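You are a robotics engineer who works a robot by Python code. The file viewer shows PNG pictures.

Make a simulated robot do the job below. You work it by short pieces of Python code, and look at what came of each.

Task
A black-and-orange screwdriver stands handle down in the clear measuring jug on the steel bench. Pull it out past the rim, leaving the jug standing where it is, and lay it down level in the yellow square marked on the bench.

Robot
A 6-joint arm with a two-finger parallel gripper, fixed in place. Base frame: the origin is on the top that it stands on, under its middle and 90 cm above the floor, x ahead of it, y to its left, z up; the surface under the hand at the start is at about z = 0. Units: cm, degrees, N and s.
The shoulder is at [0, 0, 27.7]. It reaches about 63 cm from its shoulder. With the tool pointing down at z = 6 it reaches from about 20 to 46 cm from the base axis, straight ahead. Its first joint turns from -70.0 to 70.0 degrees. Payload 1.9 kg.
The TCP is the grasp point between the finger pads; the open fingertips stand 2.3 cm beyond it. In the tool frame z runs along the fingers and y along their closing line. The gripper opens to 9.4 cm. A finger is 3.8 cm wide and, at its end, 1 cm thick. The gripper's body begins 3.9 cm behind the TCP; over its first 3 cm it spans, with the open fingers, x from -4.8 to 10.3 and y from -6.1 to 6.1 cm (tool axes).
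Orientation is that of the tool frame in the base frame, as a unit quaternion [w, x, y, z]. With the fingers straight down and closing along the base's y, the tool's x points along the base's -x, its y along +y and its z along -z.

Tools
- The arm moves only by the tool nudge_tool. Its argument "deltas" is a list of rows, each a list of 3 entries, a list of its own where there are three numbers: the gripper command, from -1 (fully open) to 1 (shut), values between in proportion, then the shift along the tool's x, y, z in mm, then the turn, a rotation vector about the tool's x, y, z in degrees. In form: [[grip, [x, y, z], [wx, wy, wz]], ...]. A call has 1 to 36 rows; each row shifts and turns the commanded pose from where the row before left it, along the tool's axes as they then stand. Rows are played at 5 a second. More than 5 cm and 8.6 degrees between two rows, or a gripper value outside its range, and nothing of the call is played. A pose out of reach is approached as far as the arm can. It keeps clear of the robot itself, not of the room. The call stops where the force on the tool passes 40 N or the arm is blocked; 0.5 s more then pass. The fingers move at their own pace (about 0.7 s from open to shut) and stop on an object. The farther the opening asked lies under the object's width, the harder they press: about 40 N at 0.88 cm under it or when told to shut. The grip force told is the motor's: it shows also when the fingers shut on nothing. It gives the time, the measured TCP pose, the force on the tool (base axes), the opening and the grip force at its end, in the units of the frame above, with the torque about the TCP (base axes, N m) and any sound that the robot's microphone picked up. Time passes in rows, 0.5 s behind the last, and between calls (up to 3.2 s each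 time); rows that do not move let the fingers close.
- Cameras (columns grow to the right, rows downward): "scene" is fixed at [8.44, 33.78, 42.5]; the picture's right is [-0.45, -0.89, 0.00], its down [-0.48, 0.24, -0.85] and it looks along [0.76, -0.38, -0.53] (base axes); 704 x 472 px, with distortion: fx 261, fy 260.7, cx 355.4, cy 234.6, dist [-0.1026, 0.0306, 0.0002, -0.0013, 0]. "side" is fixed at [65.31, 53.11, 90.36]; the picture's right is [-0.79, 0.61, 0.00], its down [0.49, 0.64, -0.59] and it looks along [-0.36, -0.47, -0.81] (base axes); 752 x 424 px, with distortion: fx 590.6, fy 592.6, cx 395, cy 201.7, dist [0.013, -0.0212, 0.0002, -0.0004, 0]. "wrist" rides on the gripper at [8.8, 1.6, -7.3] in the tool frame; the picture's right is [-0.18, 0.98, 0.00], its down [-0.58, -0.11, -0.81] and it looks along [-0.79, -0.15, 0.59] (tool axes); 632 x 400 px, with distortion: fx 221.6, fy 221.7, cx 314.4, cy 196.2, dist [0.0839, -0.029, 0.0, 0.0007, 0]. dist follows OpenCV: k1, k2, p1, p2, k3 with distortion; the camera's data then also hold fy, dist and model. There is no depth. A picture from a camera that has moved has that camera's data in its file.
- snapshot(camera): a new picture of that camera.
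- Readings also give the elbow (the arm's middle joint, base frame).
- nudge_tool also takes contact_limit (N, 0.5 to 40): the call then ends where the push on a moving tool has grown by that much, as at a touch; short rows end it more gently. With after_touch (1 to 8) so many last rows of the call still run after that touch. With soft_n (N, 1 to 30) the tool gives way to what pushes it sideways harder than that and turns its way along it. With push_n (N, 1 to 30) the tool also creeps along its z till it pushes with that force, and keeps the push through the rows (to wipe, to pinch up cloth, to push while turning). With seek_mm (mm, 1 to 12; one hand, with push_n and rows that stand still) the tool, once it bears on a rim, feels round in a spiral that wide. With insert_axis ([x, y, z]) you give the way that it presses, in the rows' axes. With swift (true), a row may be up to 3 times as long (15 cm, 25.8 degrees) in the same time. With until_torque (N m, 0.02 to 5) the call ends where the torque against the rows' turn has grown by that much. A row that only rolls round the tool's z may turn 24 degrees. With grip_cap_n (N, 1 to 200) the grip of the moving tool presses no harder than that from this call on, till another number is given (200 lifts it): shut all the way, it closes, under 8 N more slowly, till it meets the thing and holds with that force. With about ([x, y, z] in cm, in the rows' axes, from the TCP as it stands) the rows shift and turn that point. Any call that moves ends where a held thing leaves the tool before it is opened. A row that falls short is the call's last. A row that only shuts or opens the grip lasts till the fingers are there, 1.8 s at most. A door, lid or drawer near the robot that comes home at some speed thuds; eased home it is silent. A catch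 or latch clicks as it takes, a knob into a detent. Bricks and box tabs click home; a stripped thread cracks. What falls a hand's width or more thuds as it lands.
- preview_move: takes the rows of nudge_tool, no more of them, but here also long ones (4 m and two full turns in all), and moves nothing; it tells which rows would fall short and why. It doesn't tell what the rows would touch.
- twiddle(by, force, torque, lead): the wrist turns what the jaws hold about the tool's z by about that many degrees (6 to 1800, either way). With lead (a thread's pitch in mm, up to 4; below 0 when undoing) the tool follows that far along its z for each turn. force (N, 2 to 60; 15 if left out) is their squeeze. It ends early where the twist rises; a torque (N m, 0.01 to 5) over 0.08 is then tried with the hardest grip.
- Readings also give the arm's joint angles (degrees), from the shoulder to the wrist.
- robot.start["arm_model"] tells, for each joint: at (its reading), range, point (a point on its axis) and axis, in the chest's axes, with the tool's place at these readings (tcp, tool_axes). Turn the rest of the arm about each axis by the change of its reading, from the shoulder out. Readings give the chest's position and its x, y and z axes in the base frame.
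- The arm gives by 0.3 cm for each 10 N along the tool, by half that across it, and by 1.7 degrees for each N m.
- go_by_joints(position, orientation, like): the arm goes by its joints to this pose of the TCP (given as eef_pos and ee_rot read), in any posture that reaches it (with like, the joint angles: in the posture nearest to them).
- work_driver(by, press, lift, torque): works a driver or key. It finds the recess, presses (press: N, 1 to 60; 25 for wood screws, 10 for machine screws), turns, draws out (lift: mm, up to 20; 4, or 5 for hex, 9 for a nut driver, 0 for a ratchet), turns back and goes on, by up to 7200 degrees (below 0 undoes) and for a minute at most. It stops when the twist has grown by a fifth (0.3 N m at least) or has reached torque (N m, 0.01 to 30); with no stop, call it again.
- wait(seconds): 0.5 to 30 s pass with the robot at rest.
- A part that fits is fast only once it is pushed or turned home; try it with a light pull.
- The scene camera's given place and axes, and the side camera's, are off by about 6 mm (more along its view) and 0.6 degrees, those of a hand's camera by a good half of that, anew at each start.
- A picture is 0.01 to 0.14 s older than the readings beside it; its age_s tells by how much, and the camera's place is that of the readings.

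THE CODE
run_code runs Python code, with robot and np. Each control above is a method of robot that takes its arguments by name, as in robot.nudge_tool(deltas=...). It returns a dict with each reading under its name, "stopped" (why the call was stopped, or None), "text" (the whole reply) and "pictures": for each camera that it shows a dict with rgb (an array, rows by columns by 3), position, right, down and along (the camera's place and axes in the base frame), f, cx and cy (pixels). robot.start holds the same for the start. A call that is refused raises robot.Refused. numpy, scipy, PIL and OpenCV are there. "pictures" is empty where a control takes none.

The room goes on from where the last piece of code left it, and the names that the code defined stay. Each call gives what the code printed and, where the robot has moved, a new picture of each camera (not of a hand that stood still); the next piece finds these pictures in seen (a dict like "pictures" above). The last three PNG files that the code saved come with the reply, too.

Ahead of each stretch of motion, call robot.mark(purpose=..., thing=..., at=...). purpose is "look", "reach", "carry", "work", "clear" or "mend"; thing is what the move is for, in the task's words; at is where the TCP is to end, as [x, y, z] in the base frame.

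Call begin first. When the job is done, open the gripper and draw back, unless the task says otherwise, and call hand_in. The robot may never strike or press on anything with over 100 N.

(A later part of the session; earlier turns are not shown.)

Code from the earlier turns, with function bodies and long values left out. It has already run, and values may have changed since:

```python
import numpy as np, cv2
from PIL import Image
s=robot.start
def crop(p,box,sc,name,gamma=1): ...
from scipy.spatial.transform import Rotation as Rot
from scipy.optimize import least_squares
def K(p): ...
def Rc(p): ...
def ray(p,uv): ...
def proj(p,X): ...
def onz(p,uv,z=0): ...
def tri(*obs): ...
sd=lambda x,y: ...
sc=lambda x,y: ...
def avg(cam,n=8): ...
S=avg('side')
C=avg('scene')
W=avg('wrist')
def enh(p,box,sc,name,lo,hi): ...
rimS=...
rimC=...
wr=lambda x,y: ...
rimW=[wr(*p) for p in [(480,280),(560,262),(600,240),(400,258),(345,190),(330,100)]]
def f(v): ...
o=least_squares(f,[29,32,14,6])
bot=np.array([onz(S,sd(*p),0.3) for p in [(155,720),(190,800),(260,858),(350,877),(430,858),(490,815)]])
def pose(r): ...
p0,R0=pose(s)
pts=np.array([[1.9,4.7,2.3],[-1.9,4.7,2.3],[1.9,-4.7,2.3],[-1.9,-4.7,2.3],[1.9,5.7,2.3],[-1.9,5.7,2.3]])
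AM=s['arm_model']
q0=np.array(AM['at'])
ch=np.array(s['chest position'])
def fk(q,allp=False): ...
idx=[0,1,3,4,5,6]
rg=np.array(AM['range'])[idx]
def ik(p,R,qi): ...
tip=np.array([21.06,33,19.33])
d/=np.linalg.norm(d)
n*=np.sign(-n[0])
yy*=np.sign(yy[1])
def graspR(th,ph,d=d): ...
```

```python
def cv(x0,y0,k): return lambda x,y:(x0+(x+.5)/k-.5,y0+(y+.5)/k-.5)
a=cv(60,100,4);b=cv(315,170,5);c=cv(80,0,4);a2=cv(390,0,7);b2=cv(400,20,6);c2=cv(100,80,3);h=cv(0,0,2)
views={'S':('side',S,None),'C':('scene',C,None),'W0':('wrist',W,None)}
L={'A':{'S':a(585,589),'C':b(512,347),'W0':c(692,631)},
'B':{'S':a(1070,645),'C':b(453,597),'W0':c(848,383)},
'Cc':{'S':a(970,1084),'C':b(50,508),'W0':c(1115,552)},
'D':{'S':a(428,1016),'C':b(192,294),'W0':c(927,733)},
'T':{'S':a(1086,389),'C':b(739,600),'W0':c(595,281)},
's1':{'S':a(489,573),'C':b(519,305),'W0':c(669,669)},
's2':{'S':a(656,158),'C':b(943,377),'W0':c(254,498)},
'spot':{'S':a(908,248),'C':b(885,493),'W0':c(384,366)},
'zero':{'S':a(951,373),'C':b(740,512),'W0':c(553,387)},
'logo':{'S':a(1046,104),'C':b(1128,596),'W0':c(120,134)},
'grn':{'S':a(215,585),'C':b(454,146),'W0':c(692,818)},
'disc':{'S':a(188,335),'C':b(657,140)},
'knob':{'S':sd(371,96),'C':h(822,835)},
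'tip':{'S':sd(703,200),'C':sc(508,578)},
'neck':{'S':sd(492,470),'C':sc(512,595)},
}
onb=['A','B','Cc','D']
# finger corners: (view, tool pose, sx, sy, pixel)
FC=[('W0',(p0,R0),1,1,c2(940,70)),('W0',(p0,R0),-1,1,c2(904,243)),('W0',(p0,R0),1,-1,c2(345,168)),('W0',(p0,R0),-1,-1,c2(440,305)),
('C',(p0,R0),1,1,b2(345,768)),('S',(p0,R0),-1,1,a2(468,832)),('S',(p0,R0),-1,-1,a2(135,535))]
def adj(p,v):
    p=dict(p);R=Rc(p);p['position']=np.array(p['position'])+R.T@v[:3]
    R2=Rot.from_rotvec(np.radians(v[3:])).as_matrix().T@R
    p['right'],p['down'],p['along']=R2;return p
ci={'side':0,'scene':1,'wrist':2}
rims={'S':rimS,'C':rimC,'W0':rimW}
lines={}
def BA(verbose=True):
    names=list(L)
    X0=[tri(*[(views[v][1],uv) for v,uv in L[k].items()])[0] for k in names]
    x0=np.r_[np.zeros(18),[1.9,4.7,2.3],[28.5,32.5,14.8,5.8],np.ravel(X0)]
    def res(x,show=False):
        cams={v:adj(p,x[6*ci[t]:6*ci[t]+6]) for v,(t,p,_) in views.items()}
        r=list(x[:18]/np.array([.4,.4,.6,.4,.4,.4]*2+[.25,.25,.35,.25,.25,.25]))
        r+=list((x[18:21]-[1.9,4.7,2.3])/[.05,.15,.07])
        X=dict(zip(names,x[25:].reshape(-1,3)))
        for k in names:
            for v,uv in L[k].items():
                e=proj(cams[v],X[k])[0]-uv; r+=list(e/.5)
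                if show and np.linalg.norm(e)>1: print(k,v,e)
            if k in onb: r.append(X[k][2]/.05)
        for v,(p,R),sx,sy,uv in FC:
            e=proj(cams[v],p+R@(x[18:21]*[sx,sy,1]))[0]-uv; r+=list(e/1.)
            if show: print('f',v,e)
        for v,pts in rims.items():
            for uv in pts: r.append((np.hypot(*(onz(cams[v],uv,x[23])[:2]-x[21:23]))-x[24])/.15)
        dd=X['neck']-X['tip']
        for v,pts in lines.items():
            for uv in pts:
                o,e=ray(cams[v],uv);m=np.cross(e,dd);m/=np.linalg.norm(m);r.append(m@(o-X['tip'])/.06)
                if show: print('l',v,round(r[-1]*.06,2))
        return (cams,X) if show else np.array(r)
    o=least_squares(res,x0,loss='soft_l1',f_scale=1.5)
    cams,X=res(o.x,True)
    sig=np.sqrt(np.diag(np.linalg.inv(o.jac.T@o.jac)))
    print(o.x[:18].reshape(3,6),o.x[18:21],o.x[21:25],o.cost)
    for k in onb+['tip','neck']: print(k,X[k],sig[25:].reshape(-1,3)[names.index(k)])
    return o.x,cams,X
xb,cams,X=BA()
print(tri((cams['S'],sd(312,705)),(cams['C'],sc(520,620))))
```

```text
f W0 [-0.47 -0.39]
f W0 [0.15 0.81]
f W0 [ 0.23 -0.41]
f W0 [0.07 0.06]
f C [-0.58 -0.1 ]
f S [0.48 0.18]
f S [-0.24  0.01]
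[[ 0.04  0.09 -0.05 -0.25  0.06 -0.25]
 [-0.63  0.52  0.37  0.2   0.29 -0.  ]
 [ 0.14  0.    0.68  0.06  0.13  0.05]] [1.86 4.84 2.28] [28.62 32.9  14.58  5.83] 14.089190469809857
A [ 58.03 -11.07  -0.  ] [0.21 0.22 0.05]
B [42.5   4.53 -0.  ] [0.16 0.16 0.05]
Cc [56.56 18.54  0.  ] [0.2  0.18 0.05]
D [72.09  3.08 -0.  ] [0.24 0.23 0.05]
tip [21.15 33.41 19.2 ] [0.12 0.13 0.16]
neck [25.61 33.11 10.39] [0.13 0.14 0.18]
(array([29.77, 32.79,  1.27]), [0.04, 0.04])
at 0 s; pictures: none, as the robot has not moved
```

```python
tip=X['tip'].copy(); d=np.array([.442,-.03,-.896]);d/=np.linalg.norm(d)
n=np.cross(d,[0,1,0]);n/=np.linalg.norm(n); n*=np.sign(-n[0]); yy=np.cross(n,d); yy*=np.sign(yy[1])
rim=xb[21:25]
def rimpts(rim):
    t=np.linspace(0,2*np.pi,360);return np.c_[rim[0]+rim[3]*np.cos(t),rim[1]+rim[3]*np.sin(t),0*t+rim[2]]
def boxd(Pt,lo,hi): return np.linalg.norm(np.maximum(0,np.maximum(lo-Pt,Pt-hi)),axis=1).min()
def clear(p,R,op):
    Pt=(rimpts(rim)-p)@R; Pa=Pt.copy();Pa[:,1]=abs(Pa[:,1])
    return np.array([boxd(Pa,np.array([-1.9,op/2,-3.9]),np.array([1.9,op/2+1.1,2.3])),boxd(Pa,np.array([-1.9,op/2,-3.9]),np.array([1.9,op/2+1.6,.3])),boxd(Pt,np.array([-4.8,-6.1,-10]),np.array([10.3,6.1,-3.9]))])
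def grasp(th,ph,below,over):
    # shaft axis 'below' cm inside the lowest finger corner, tip 'over' cm past the finger's camera-side edge
    R=graspR(th,ph,d);t=np.radians(th)
    e=np.array([1.9,0,2.3-below/np.sin(t)]); dt=np.array([-np.sin(t),0,np.cos(t)])
    tt=e-over*dt
    return tip-R@tt,R,tt,dt
for th in (58,62,66):
  for ph in (15,25,35,45):
    p,R,tt,dt=grasp(th,ph,1.35,0.1)
    q,e=ik(p,R,q0); q2,e2=ik(p+[1,0,17],R,q)
    print(th,ph,p,'len',round(1.35/np.sin(np.radians(th))/np.cos(np.radians(th)),2),clear(p,R,2.0),clear(p,R,.5),q.round(),round(e,2),q2.round(),round(e2,2))
ctr=np.mean([X[k] for k in onb],0);dg=X['D']-X['B'];dg/=np.linalg.norm(dg);print(ctr,dg)
```

```text
58 15 [23.13 32.95 18.71] len 3.0 [0.99 2.67 4.46] [1.11 2.85 4.46] [-43.  60.   0.  53.  -1. 100.  17.] 0.0 [-42.  57.   0.  12. -37. 161.  -1.] 2.34
58 25 [23.04 32.69 18.67] len 3.0 [0.88 2.39 4.12] [0.95 2.55 4.12] [-41.  54.   0.  68.  12.  83.  22.] 0.0 [-40.  57.   0.  12. -24. 150.  14.] 0.47
58 35 [22.91 32.45 18.61] len 3.0 [0.83 2.23 3.85] [0.84 2.3  3.85] [-40.  49.   0.  80.  25.  70.  22.] 0.0 [-39.  42.   0.  45.   0. 113.  32.] 0.0
58 45 [22.75 32.23 18.54] len 3.0 [0.79 2.14 3.65] [0.79 2.14 3.65] [-39.  45.   0.  92.  41.  58.  19.] 0.0 [-38.  33.   0.  63.  13.  93.  40.] 0.0
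62 15 [23.14 32.96 18.62] len 3.26 [0.91 2.48 3.94] [0.96 2.65 3.94] [-42.  63.   0.  49.  -1. 105.  14.] 0.0 [-41.  58.   0.  12. -36. 164.  -4.] 2.52
62 25 [23.05 32.7  18.58] len 3.26 [0.83 2.22 3.6 ] [0.85 2.36 3.6 ] [-40.  56.   0.  65.  13.  88.  18.] 0.0 [-39.  58.   0.  12. -21. 151.  13.] 0.59
62 35 [22.92 32.46 18.53] len 3.26 [0.78 2.07 3.33] [0.78 2.13 3.33] [-39.  51.   0.  79.  27.  74.  19.] 0.0 [-38.  43.   0.  45.   3. 116.  30.] 0.0
62 45 [22.76 32.25 18.46] len 3.26 [0.76 1.98 3.13] [0.76 1.98 3.13] [-38.  47.   0.  90.  42.  63.  15.] 0.0 [-37.  34.   0.  64.  16.  95.  36.] 0.0
66 15 [23.13 32.97 18.52] len 3.63 [0.84 2.28 3.41] [0.85 2.45 3.41] [-41.  66.   0.  45.  -1. 111.  11.] 0.0 [-40.  59.   0.  14. -32. 164.  -4.] 2.68
66 25 [23.05 32.72 18.49] len 3.63 [0.78 2.04 3.07] [0.78 2.17 3.07] [-39.  58.   0.  63.  13.  93.  15.] 0.0 [-38.  59.   0.  12. -19. 153.  12.] 0.68
66 35 [22.93 32.49 18.43] len 3.63 [0.75 1.9  2.8 ] [0.75 1.95 2.8 ] [-38.  53.   0.  77.  27.  79.  15.] 0.0 [-37.  44.   0.  44.   5. 118.  27.] 0.0
66 45 [22.77 32.29 18.36] len 3.63 [0.74 1.82 2.6 ] [0.73 1.82 2.6 ] [-36.  49.   0.  89.  43.  68.  11.] 0.0 [-35.  35.   0.  64.  19.  97.  33.] 0.0
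[57.29  3.77  0.  ] [ 1.   -0.05  0.  ]
at 0 s; pictures: none, as the robot has not moved
```

```python
from scipy.spatial.transform import Slerp
def G(op): return float(np.clip(1-2*op/9.4,-1,1))
def rows_from(p,R,poses):
    rows=[]
    for g,pp,RR in poses:
        rows.append([float(g),(10*R.T@(pp-p)).tolist(),np.degrees(Rot.from_matrix(R.T@RR).as_rotvec()).tolist()]);p,R=pp,RR
    return rows
def bez(pts,u):
    pts=[np.array(x,float) for x in pts]
    while len(pts)>1: pts=[(1-u)*a_+u*b_ for a_,b_ in zip(pts,pts[1:])]
    return pts[0]
def sl(Ra,Rb,u): return Ra@Rot.from_rotvec(u*Rot.from_matrix(Ra.T@Rb).as_rotvec()).as_matrix()
def ss(u): u=np.clip(u,0,1); return u*u*(3-2*u)
pg,Rg,tt,dt=grasp(62,35,1.35,0.2)
pre=pg-4*Rg[:,2]
N=14
poses=[(G(9.4+(2.4-9.4)*ss(i/(N-3))),bez([p0,pre-8*Rg[:,2],pre],ss(i/N)),sl(R0,Rg,ss(i/N))) for i in range(1,N+1)]
q=q0
for g,pp,RR in poses:
    q,e=ik(pp,RR,q);print(pp,q.round(),round(e,2))
rows=rows_from(p0,R0,poses)
pv=robot.preview_move(deltas=rows);print(pv['text'])
```

```text
[25.96 12.92 38.86] [-26.  15.   0.  72. -37. 115. -12.] 0.0
[26.13 14.04 37.92] [-27.  17.   0.  72. -35. 113.  -9.] 0.0
[26.35 15.69 36.51] [-28.  20.   0.  72. -31. 111.  -5.] 0.0
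[26.57 17.68 34.78] [-29.  23.   0.  71. -27. 108.  -0.] 0.0
[26.74 19.84 32.86] [-31.  27.   0.  70. -22. 105.   4.] 0.0
[26.8  22.   30.86] [-32.  31.   0.  70. -16. 102.   9.] 0.0
[26.74 24.03 28.91] [-33.  35.   0.  69. -10.  98.  12.] 0.0
[26.55 25.83 27.09] [-33.  39.   0.  69.  -4.  95.  15.] 0.0
[26.24 27.34 25.46] [-34.  42.   0.  70.   2.  92.  17.] 0.0
[25.86 28.53 24.07] [-34.  44.   0.  71.   8.  88.  18.] 0.0
[25.45 29.42 22.96] [-34.  46.   0.  73.  13.  86.  18.] 0.0
[25.07 30.03 22.14] [-35.  47.   0.  74.  17.  84.  18.] 0.0
[24.81 30.38 21.64] [-35.  47.   0.  75.  20.  83.  18.] 0.0
[24.71 30.49 21.46] [-35.  48.   0.  76.  21.  82.  18.] 0.0
every row is in reach
at 0 s; pictures: scene, wrist, side
```

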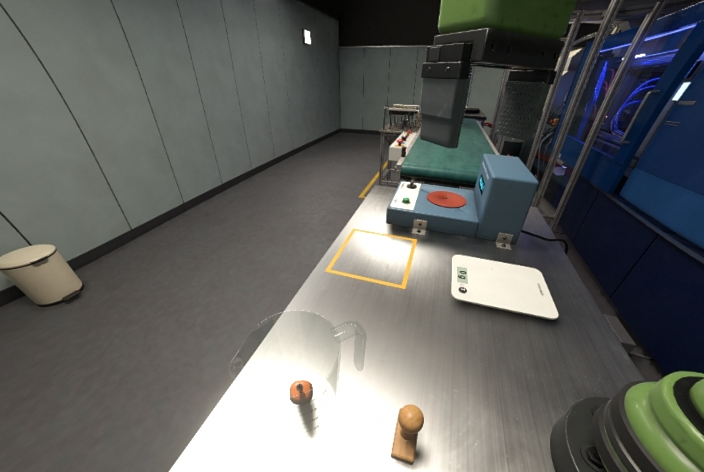

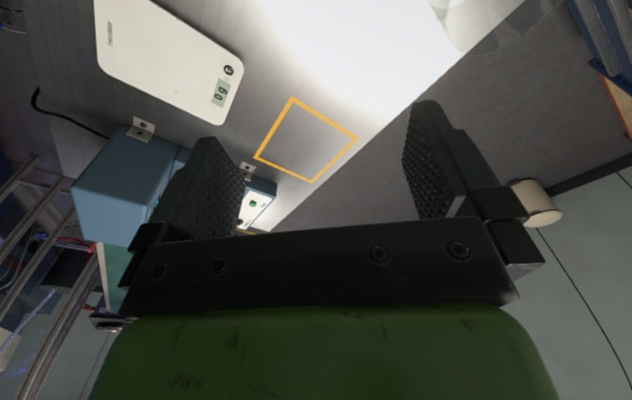

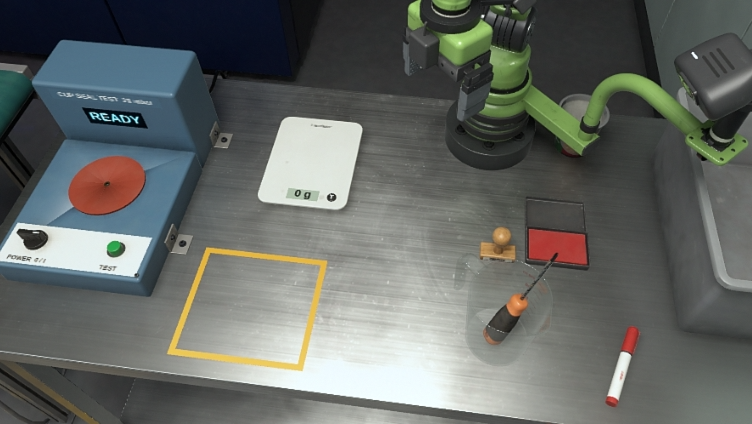

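```python
robot.mark(purpose="reach",thing="screwdriver",at=pg.round(1).tolist())
r1=robot.nudge_tool(deltas=rows);print(r1['text'])
p1,R1=pose(r1);print(p1-pre,np.degrees(Rot.from_matrix(Rg.T@R1).as_rotvec()))
S1=avg('side',4);C1=avg('scene',4);W1=avg('wrist',4)
enh(W1,(180,0,420,230),5,'a.png',0,255)
enh(S1,(440,180,620,380),5,'b.png',0,255)
enh(C1,(215,290,395,470),5,'c.png',0,255)
print((proj(adj(W1,xb[12:18]),[X['tip'],X['neck']])-[180,0]+.5)*5-.5)
```

```text
t: 3.2
eef_pos: [24.72, 30.56, 21.65]
ee_rot: [-0.288, 0.226, 0.909, 0.198]
ft_force: [0.4, -0.3, 0.3]
wrist_torque: [0.02, -0.01, 0.03]
opening: 2.28
gripper_force: 0.0
joint angles: [-35.0, 47.6, 0.0, 75.6, 20.3, 82.3, 18.4]
elbow: [17.15, 11.87, 43.44]
joints allow a turn about the tool's z of: [150.0, -190.0]
chest position: [-0.03, 0.11, 27.65]
chest axes: [[1.0, 0.0, 0.0], [0.0, 1.0, 0.0], [0.0, 0.0, 1.0]]
[0.01 0.07 0.19] [ 0.1  -0.07  0.05]
[[619.56 458.78]
 [728.45 766.88]]
at 3 s; pictures: scene, wrist, side, a.png, b.png, c.png
```

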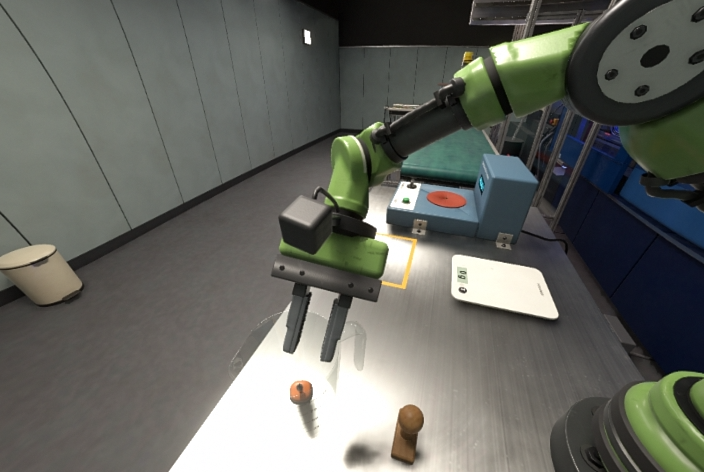

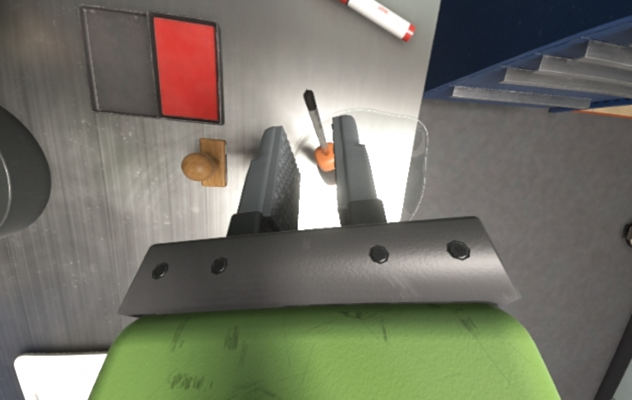

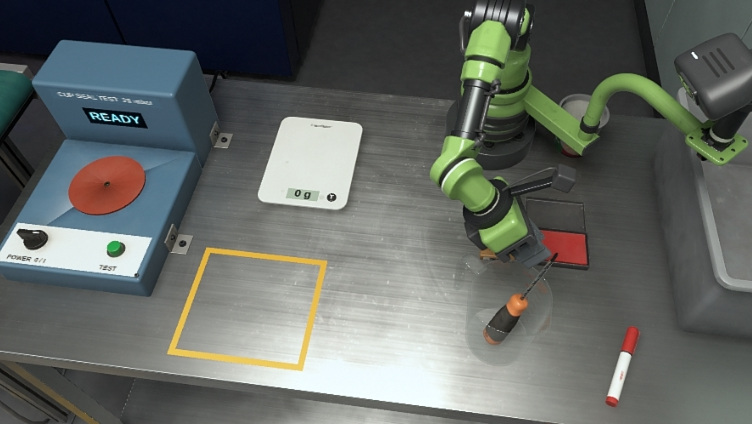

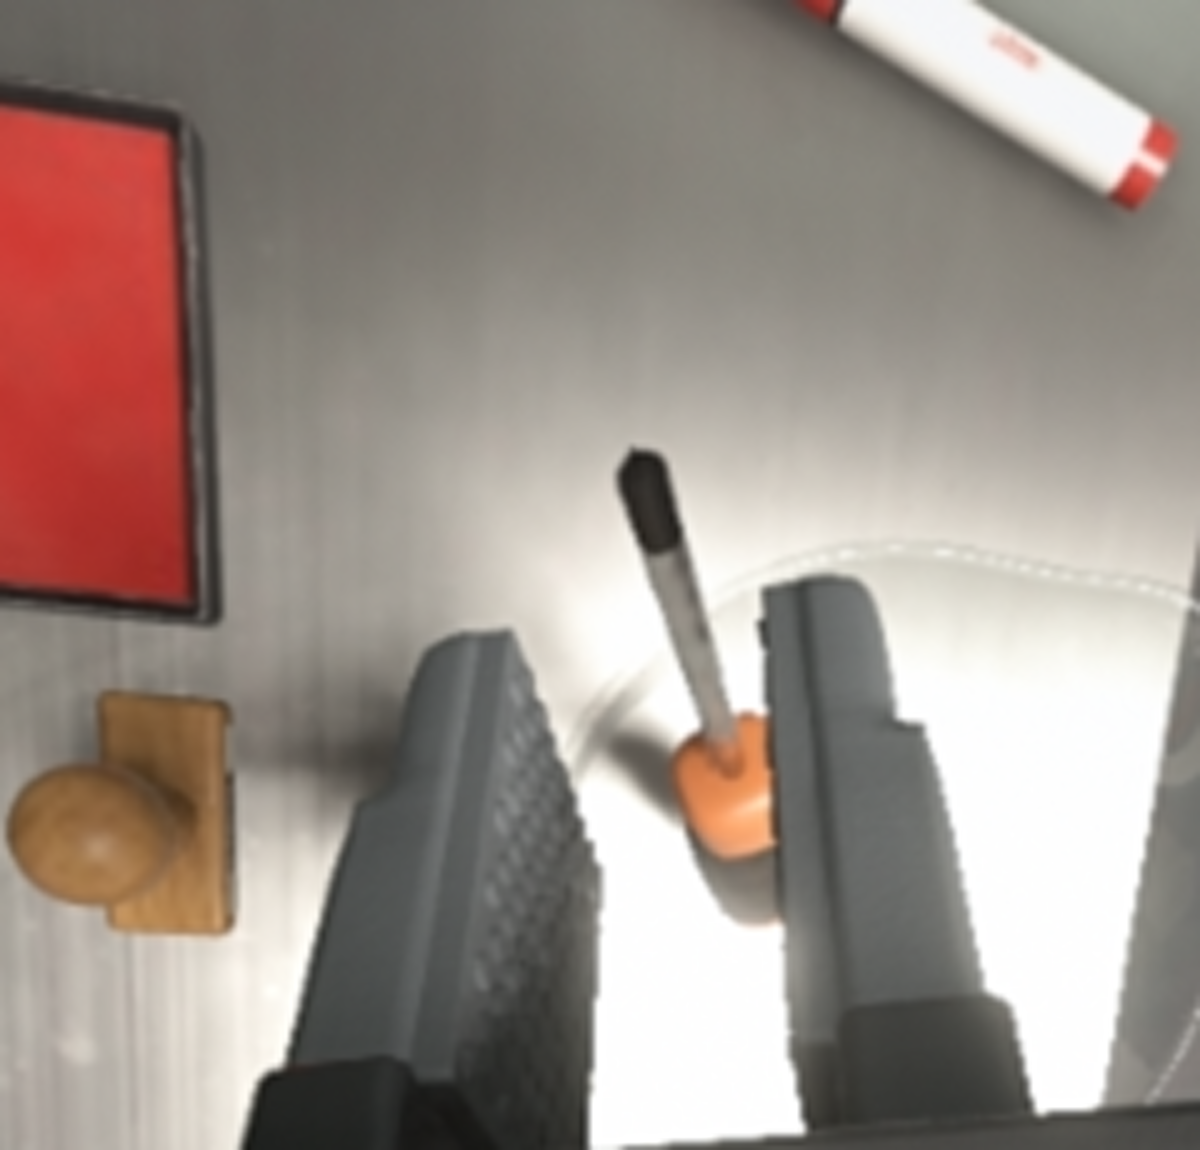

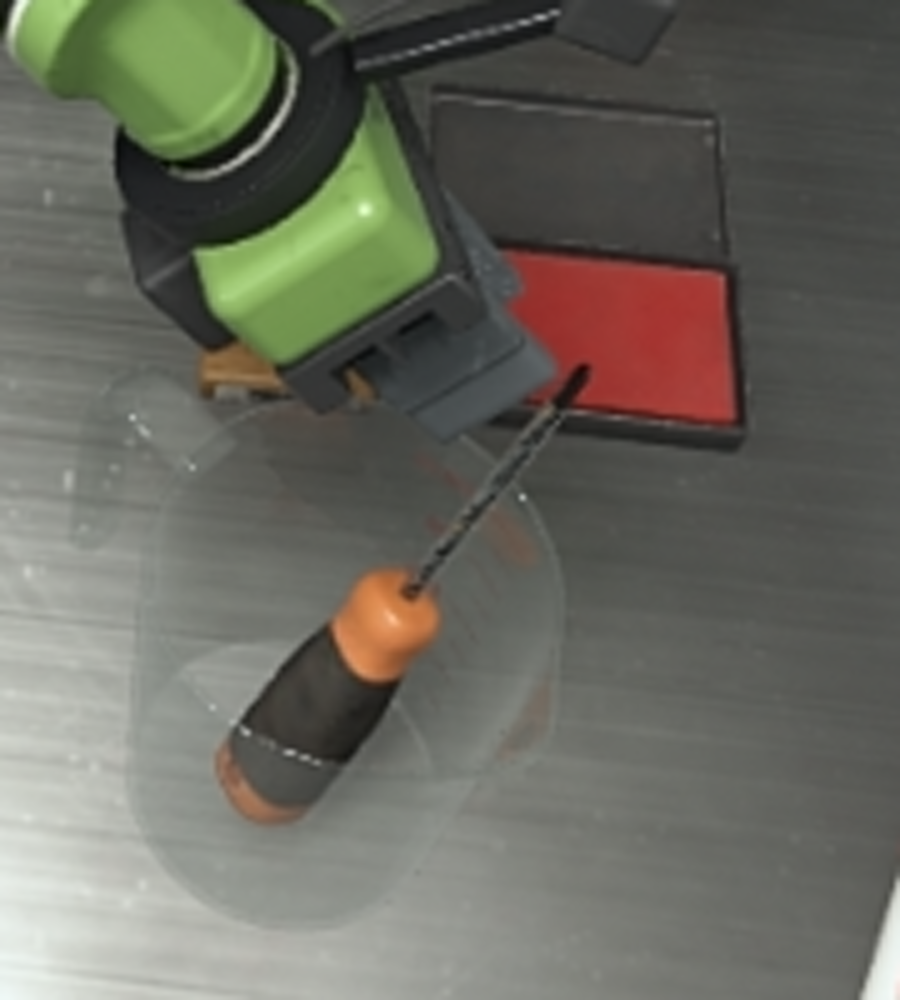

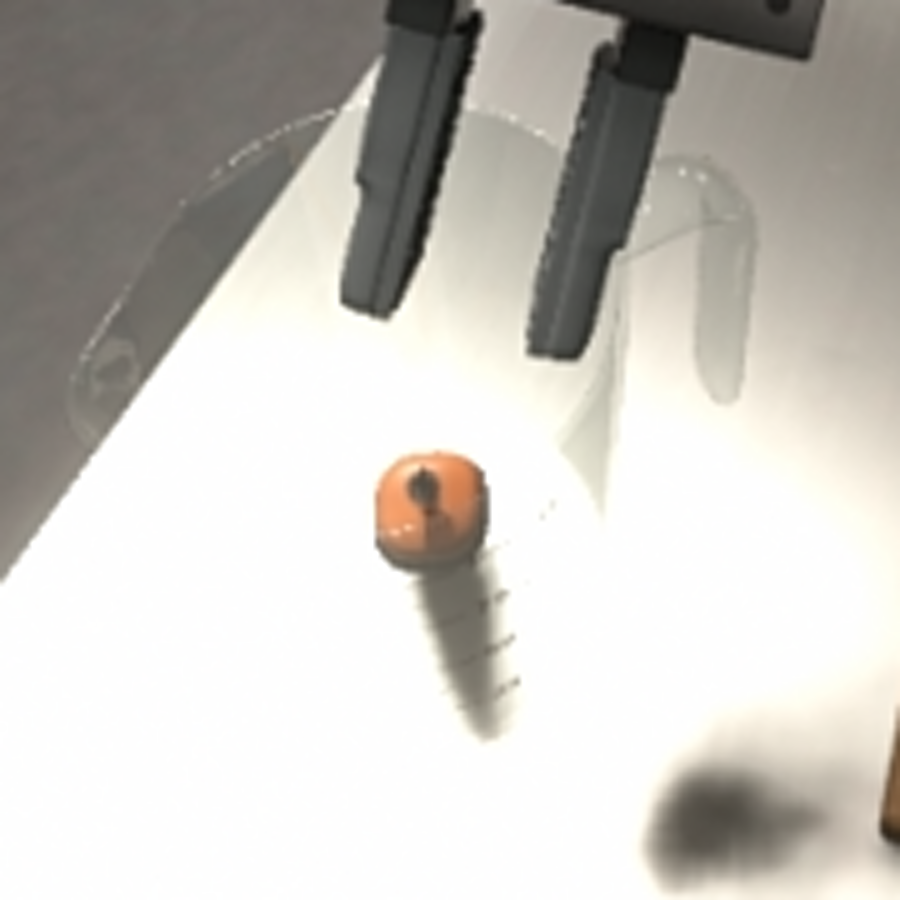

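```python
w1=cv(180,0,5);s1=cv(440,180,5);c1=cv(215,290,5)
views['W1']=('wrist',W1,None)
L['tip']['W1']=w1(635,449);L['tip']['C']=c1(422,478);L['tip']['S']=sd(705,197)
L['neck']['W1']=w1(729,762);L['neck']['C']=c1(426,497);L['knob']['W1']=w1(94,834)
k=(1.14+.14)/4.84
FC+=[('W1',(p1,R1),1,k,w1(763,588)),('W1',(p1,R1),1,-k,w1(511,628)),('C',(p1,R1),1,k,c1(387,321)),('C',(p1,R1),1,-k,c1(527,352))]
rims['W1']=[w1(*p) for p in [(740,585),(800,556),(600,702),(650,648)]]
xb,cams,X=BA()
bt=tri((cams['S'],sd(312,705)),(cams['C'],sc(520,620)))[0]
for k_,v in (('tip',X['tip']),('neck',X['neck']),('butt',bt)): print(k_,v,R1.T@(v-p1))
print(tt,dt)
for v in (X['neck'],bt):
    u=v-X['tip'];u/=np.linalg.norm(u);print(u.round(3).tolist(),R1.T@u)
```

```text
f W0 [-0.06 -0.43]
f W0 [0.45 0.37]
f W0 [ 1.4 -0.5]
f W0 [ 0.81 -0.3 ]
f C [-0.4   0.06]
f S [0.36 0.24]
f S [-0.56 -0.06]
f W1 [-0.15 -0.12]
f W1 [-1.99  0.29]
f C [ 0.18 -0.66]
f C [0.97 0.1 ]
[[ 0.03  0.12 -0.28 -0.26  0.07 -0.22]
 [-0.71  0.54  0.3   0.25  0.31  0.04]
 [ 0.07  0.04  0.55  0.01  0.23  0.1 ]] [1.87 4.87 2.27] [28.65 32.99 14.57  5.83] 19.463916266566784
A [ 58.11 -11.07  -0.  ] [0.19 0.19 0.05]
B [42.54  4.56 -0.  ] [0.14 0.14 0.05]
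Cc [56.65 18.6   0.  ] [0.15 0.14 0.05]
D [72.2  3.1  0. ] [0.2  0.18 0.05]
tip [21.16 33.53 19.36] [0.05 0.05 0.11]
neck [25.59 33.18 10.33] [0.06 0.06 0.14]
tip [21.16 33.53 19.36] [2.08 0.04 4.73]
neck [25.59 33.18 10.33] [-6.81  0.    9.46]
butt [29.81 32.88  1.24] [-15.56  -0.12  14.34]
[2.08 0.   0.68] [-0.88  0.    0.47]
[0.44, -0.035, -0.897] [-0.88 -0.    0.47]
[0.431, -0.033, -0.902] [-0.88 -0.01  0.48]
at 3 s; pictures: none, as the robot has not moved
```

```python
tip=X['tip'].copy();d=np.array([.436,-.034,-.899]);d/=np.linalg.norm(d);rim=xb[21:25]
n=np.cross(d,[0,1,0]);n/=np.linalg.norm(n); n*=np.sign(-n[0]); yy=np.cross(n,d); yy*=np.sign(yy[1])
pg,Rg,tt,dt=grasp(62,35,1.35,0.3);print(pg,clear(pg,Rg,2),clear(pg,Rg,.5))
poses=[(G(2.4-.8*ss(i/5)),p1+(pg-p1)*ss(i/6),sl(R1,Rg,ss(i/6))) for i in range(1,7)]
robot.mark(purpose="reach",thing="screwdriver",at=pg.round(1).tolist())
rows=rows_from(p1,R1,poses)+[[G(1.6),[0,0,0],[0,0,0]],[1,[0,0,0],[0,0,0]]]
r2=robot.nudge_tool(deltas=rows);print(r2['text'])
p2,R2=pose(r2);print(p2-pg,np.degrees(Rot.from_matrix(Rg.T@R2).as_rotvec()),R2.T@(tip-p2))
S2=avg('side',4);C2=avg('scene',4);W2=avg('wrist',4)
enh(W2,(180,0,420,230),5,'a.png',0,255)
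enh(S2,(440,180,620,380),5,'b.png',0,255)
enh(C2,(215,290,395,470),5,'c.png',0,255)
```

```text
[23.01 32.58 18.49] [0.75 2.04 3.3 ] [0.75 2.11 3.3 ]
t: 5.3
eef_pos: [22.88, 32.46, 18.33]
ee_rot: [-0.292, 0.226, 0.908, 0.198]
ft_force: [-0.1, -0.6, -0.1]
mean force: [-0.12, -0.49, -0.09]
wrist_torque: [-0.07, -0.06, -0.05]
opening: 0.51
gripper_force: 40.2
joint angles: [-38.7, 51.2, 0.0, 78.3, 26.6, 74.6, 18.6]
elbow: [16.98, 13.4, 41.81]
joints allow a turn about the tool's z of: [150.0, -190.0]
chest position: [-0.03, 0.11, 27.65]
chest axes: [[1.0, 0.0, 0.0], [0.0, 1.0, 0.0], [0.0, 0.0, 1.0]]
[-0.13 -0.12 -0.16] [-0.02  0.2  -0.19] [2.2  0.21 0.51]
at 5 s; pictures: scene, wrist, side, a.png, b.png, c.png
```

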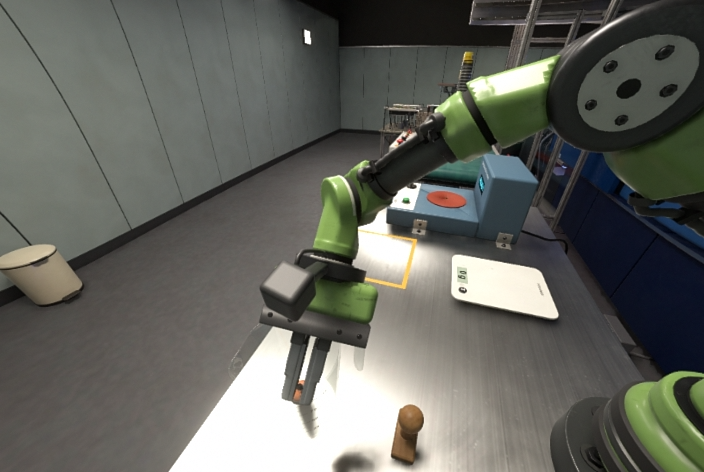

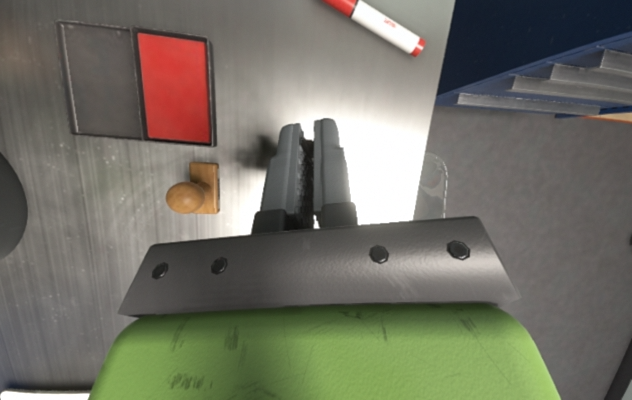

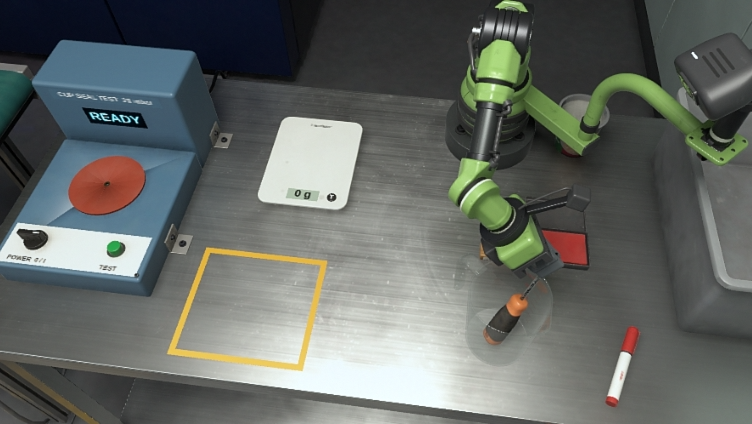

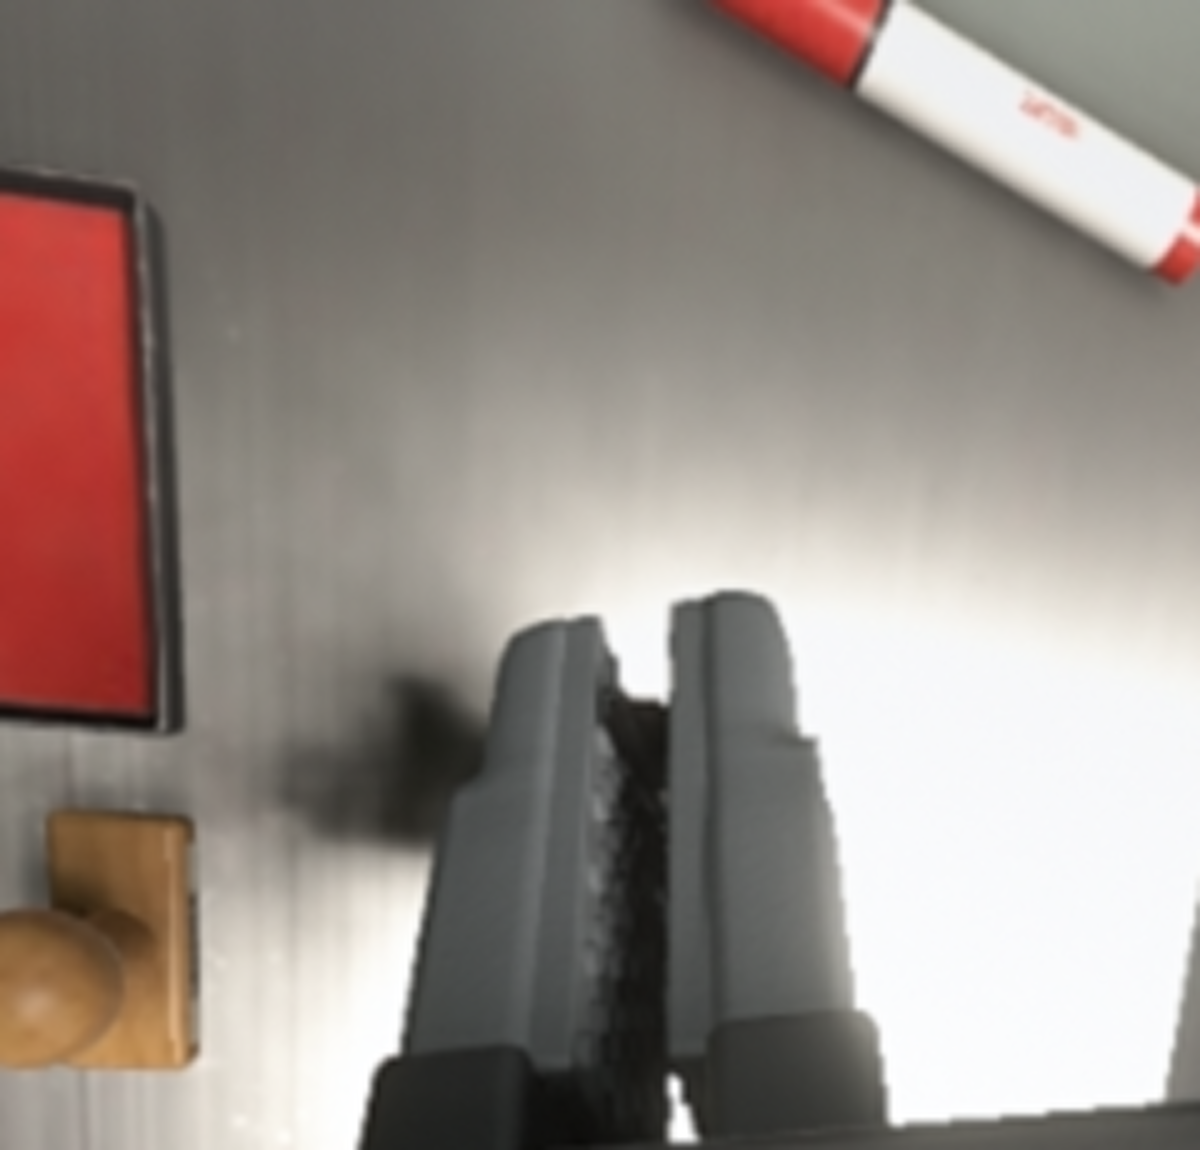

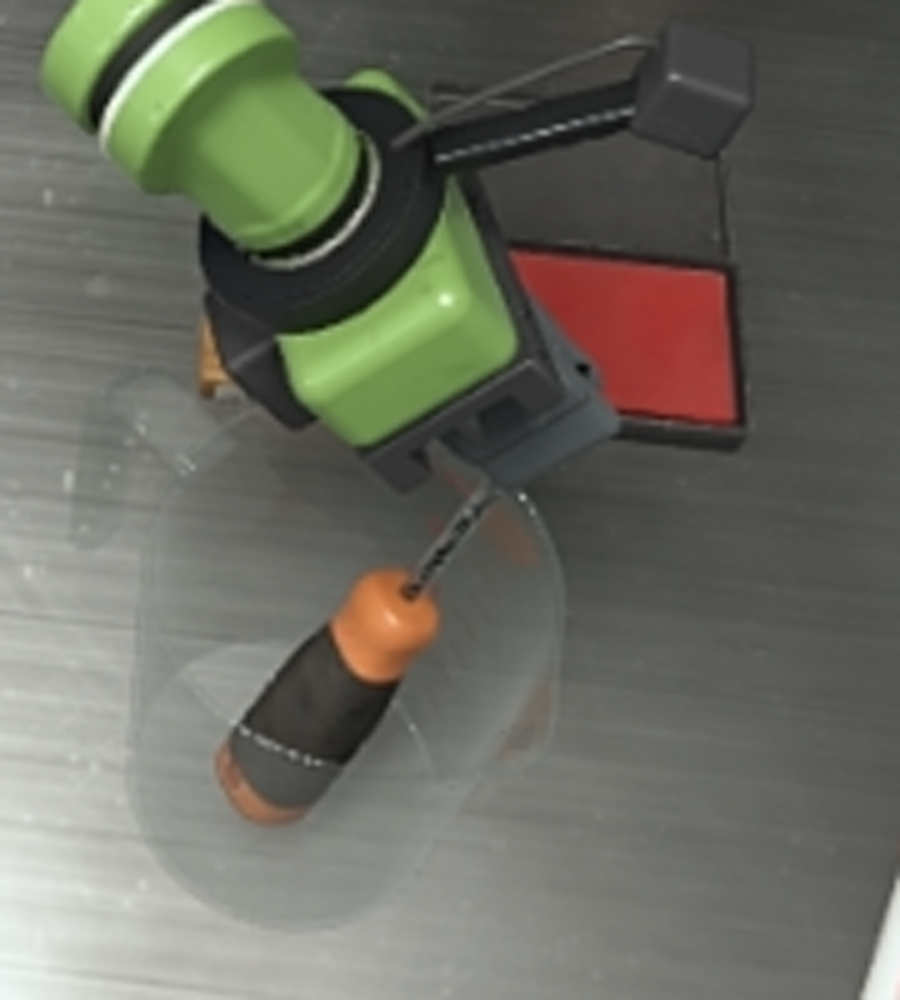

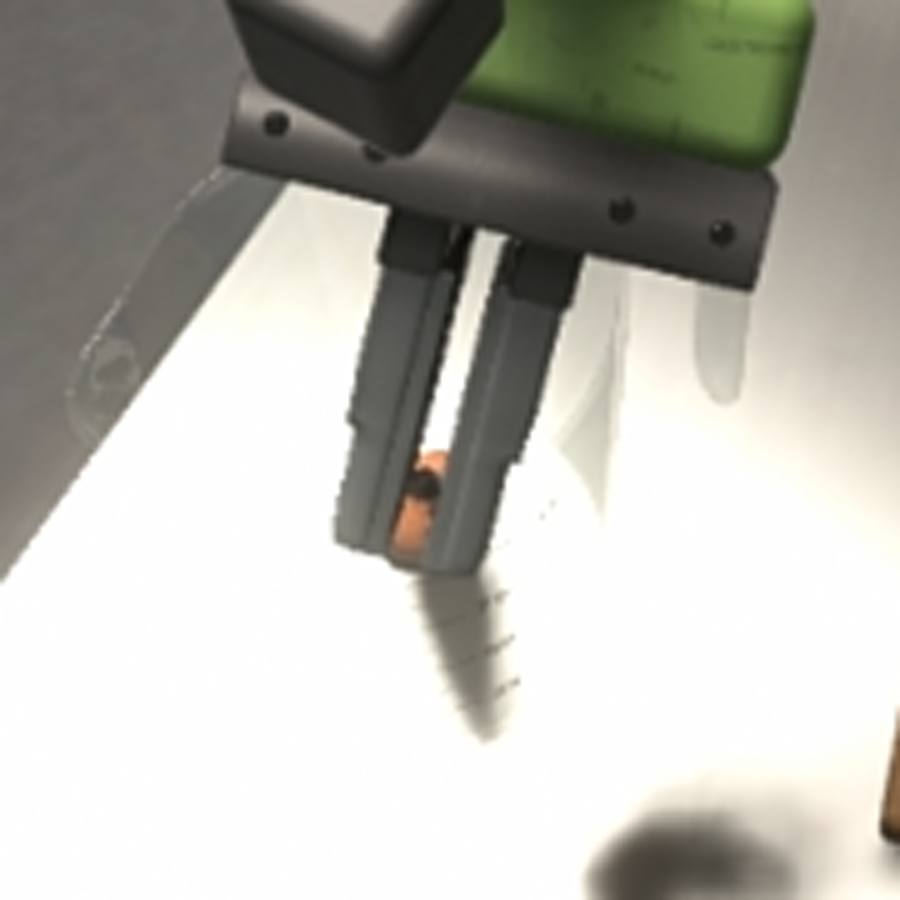

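```python
pl=p2+[0.7,0,18]
N=13
poses=[(1,bez([p2,p2+[.7,0,4],p2+[.7,0,11],pl],ss(i/N)),R2) for i in range(1,N+1)]
rows=rows_from(p2,R2,poses)
pv=robot.preview_move(deltas=rows);print(pv['text'])
if 'every row' in pv['text']:
    robot.mark(purpose="carry",thing="screwdriver",at=pl.round(1).tolist())
    r3=robot.nudge_tool(deltas=rows);print(r3['text'])
    p3,R3=pose(r3)
    S3=avg('side',4);C3=avg('scene',4);W3=avg('wrist',4)
    enh(W3,(180,0,420,230),5,'a.png',0,255)
    enh(S3,(440,150,620,380),5,'b.png',0,255)
    enh(C3,(215,180,415,430),5,'c.png',0,255)
```

```text
every row is in reach
t: 8.3
eef_pos: [23.61, 32.44, 36.3]
ee_rot: [-0.293, 0.227, 0.908, 0.197]
ft_force: [0.6, 0.0, -0.4]
wrist_torque: [0.0, -0.01, -0.01]
opening: 0.51
gripper_force: 39.6
joint angles: [-37.9, 43.0, 0.0, 42.7, 1.6, 118.2, 29.9]
elbow: [15.16, 11.76, 44.89]
joints allow a turn about the tool's z of: [140.0, -200.0]
chest position: [-0.03, 0.11, 27.65]
chest axes: [[1.0, 0.0, 0.0], [0.0, 1.0, 0.0], [0.0, 0.0, 1.0]]
at 8 s; pictures: scene, wrist, side, a.png, b.png, c.png
```

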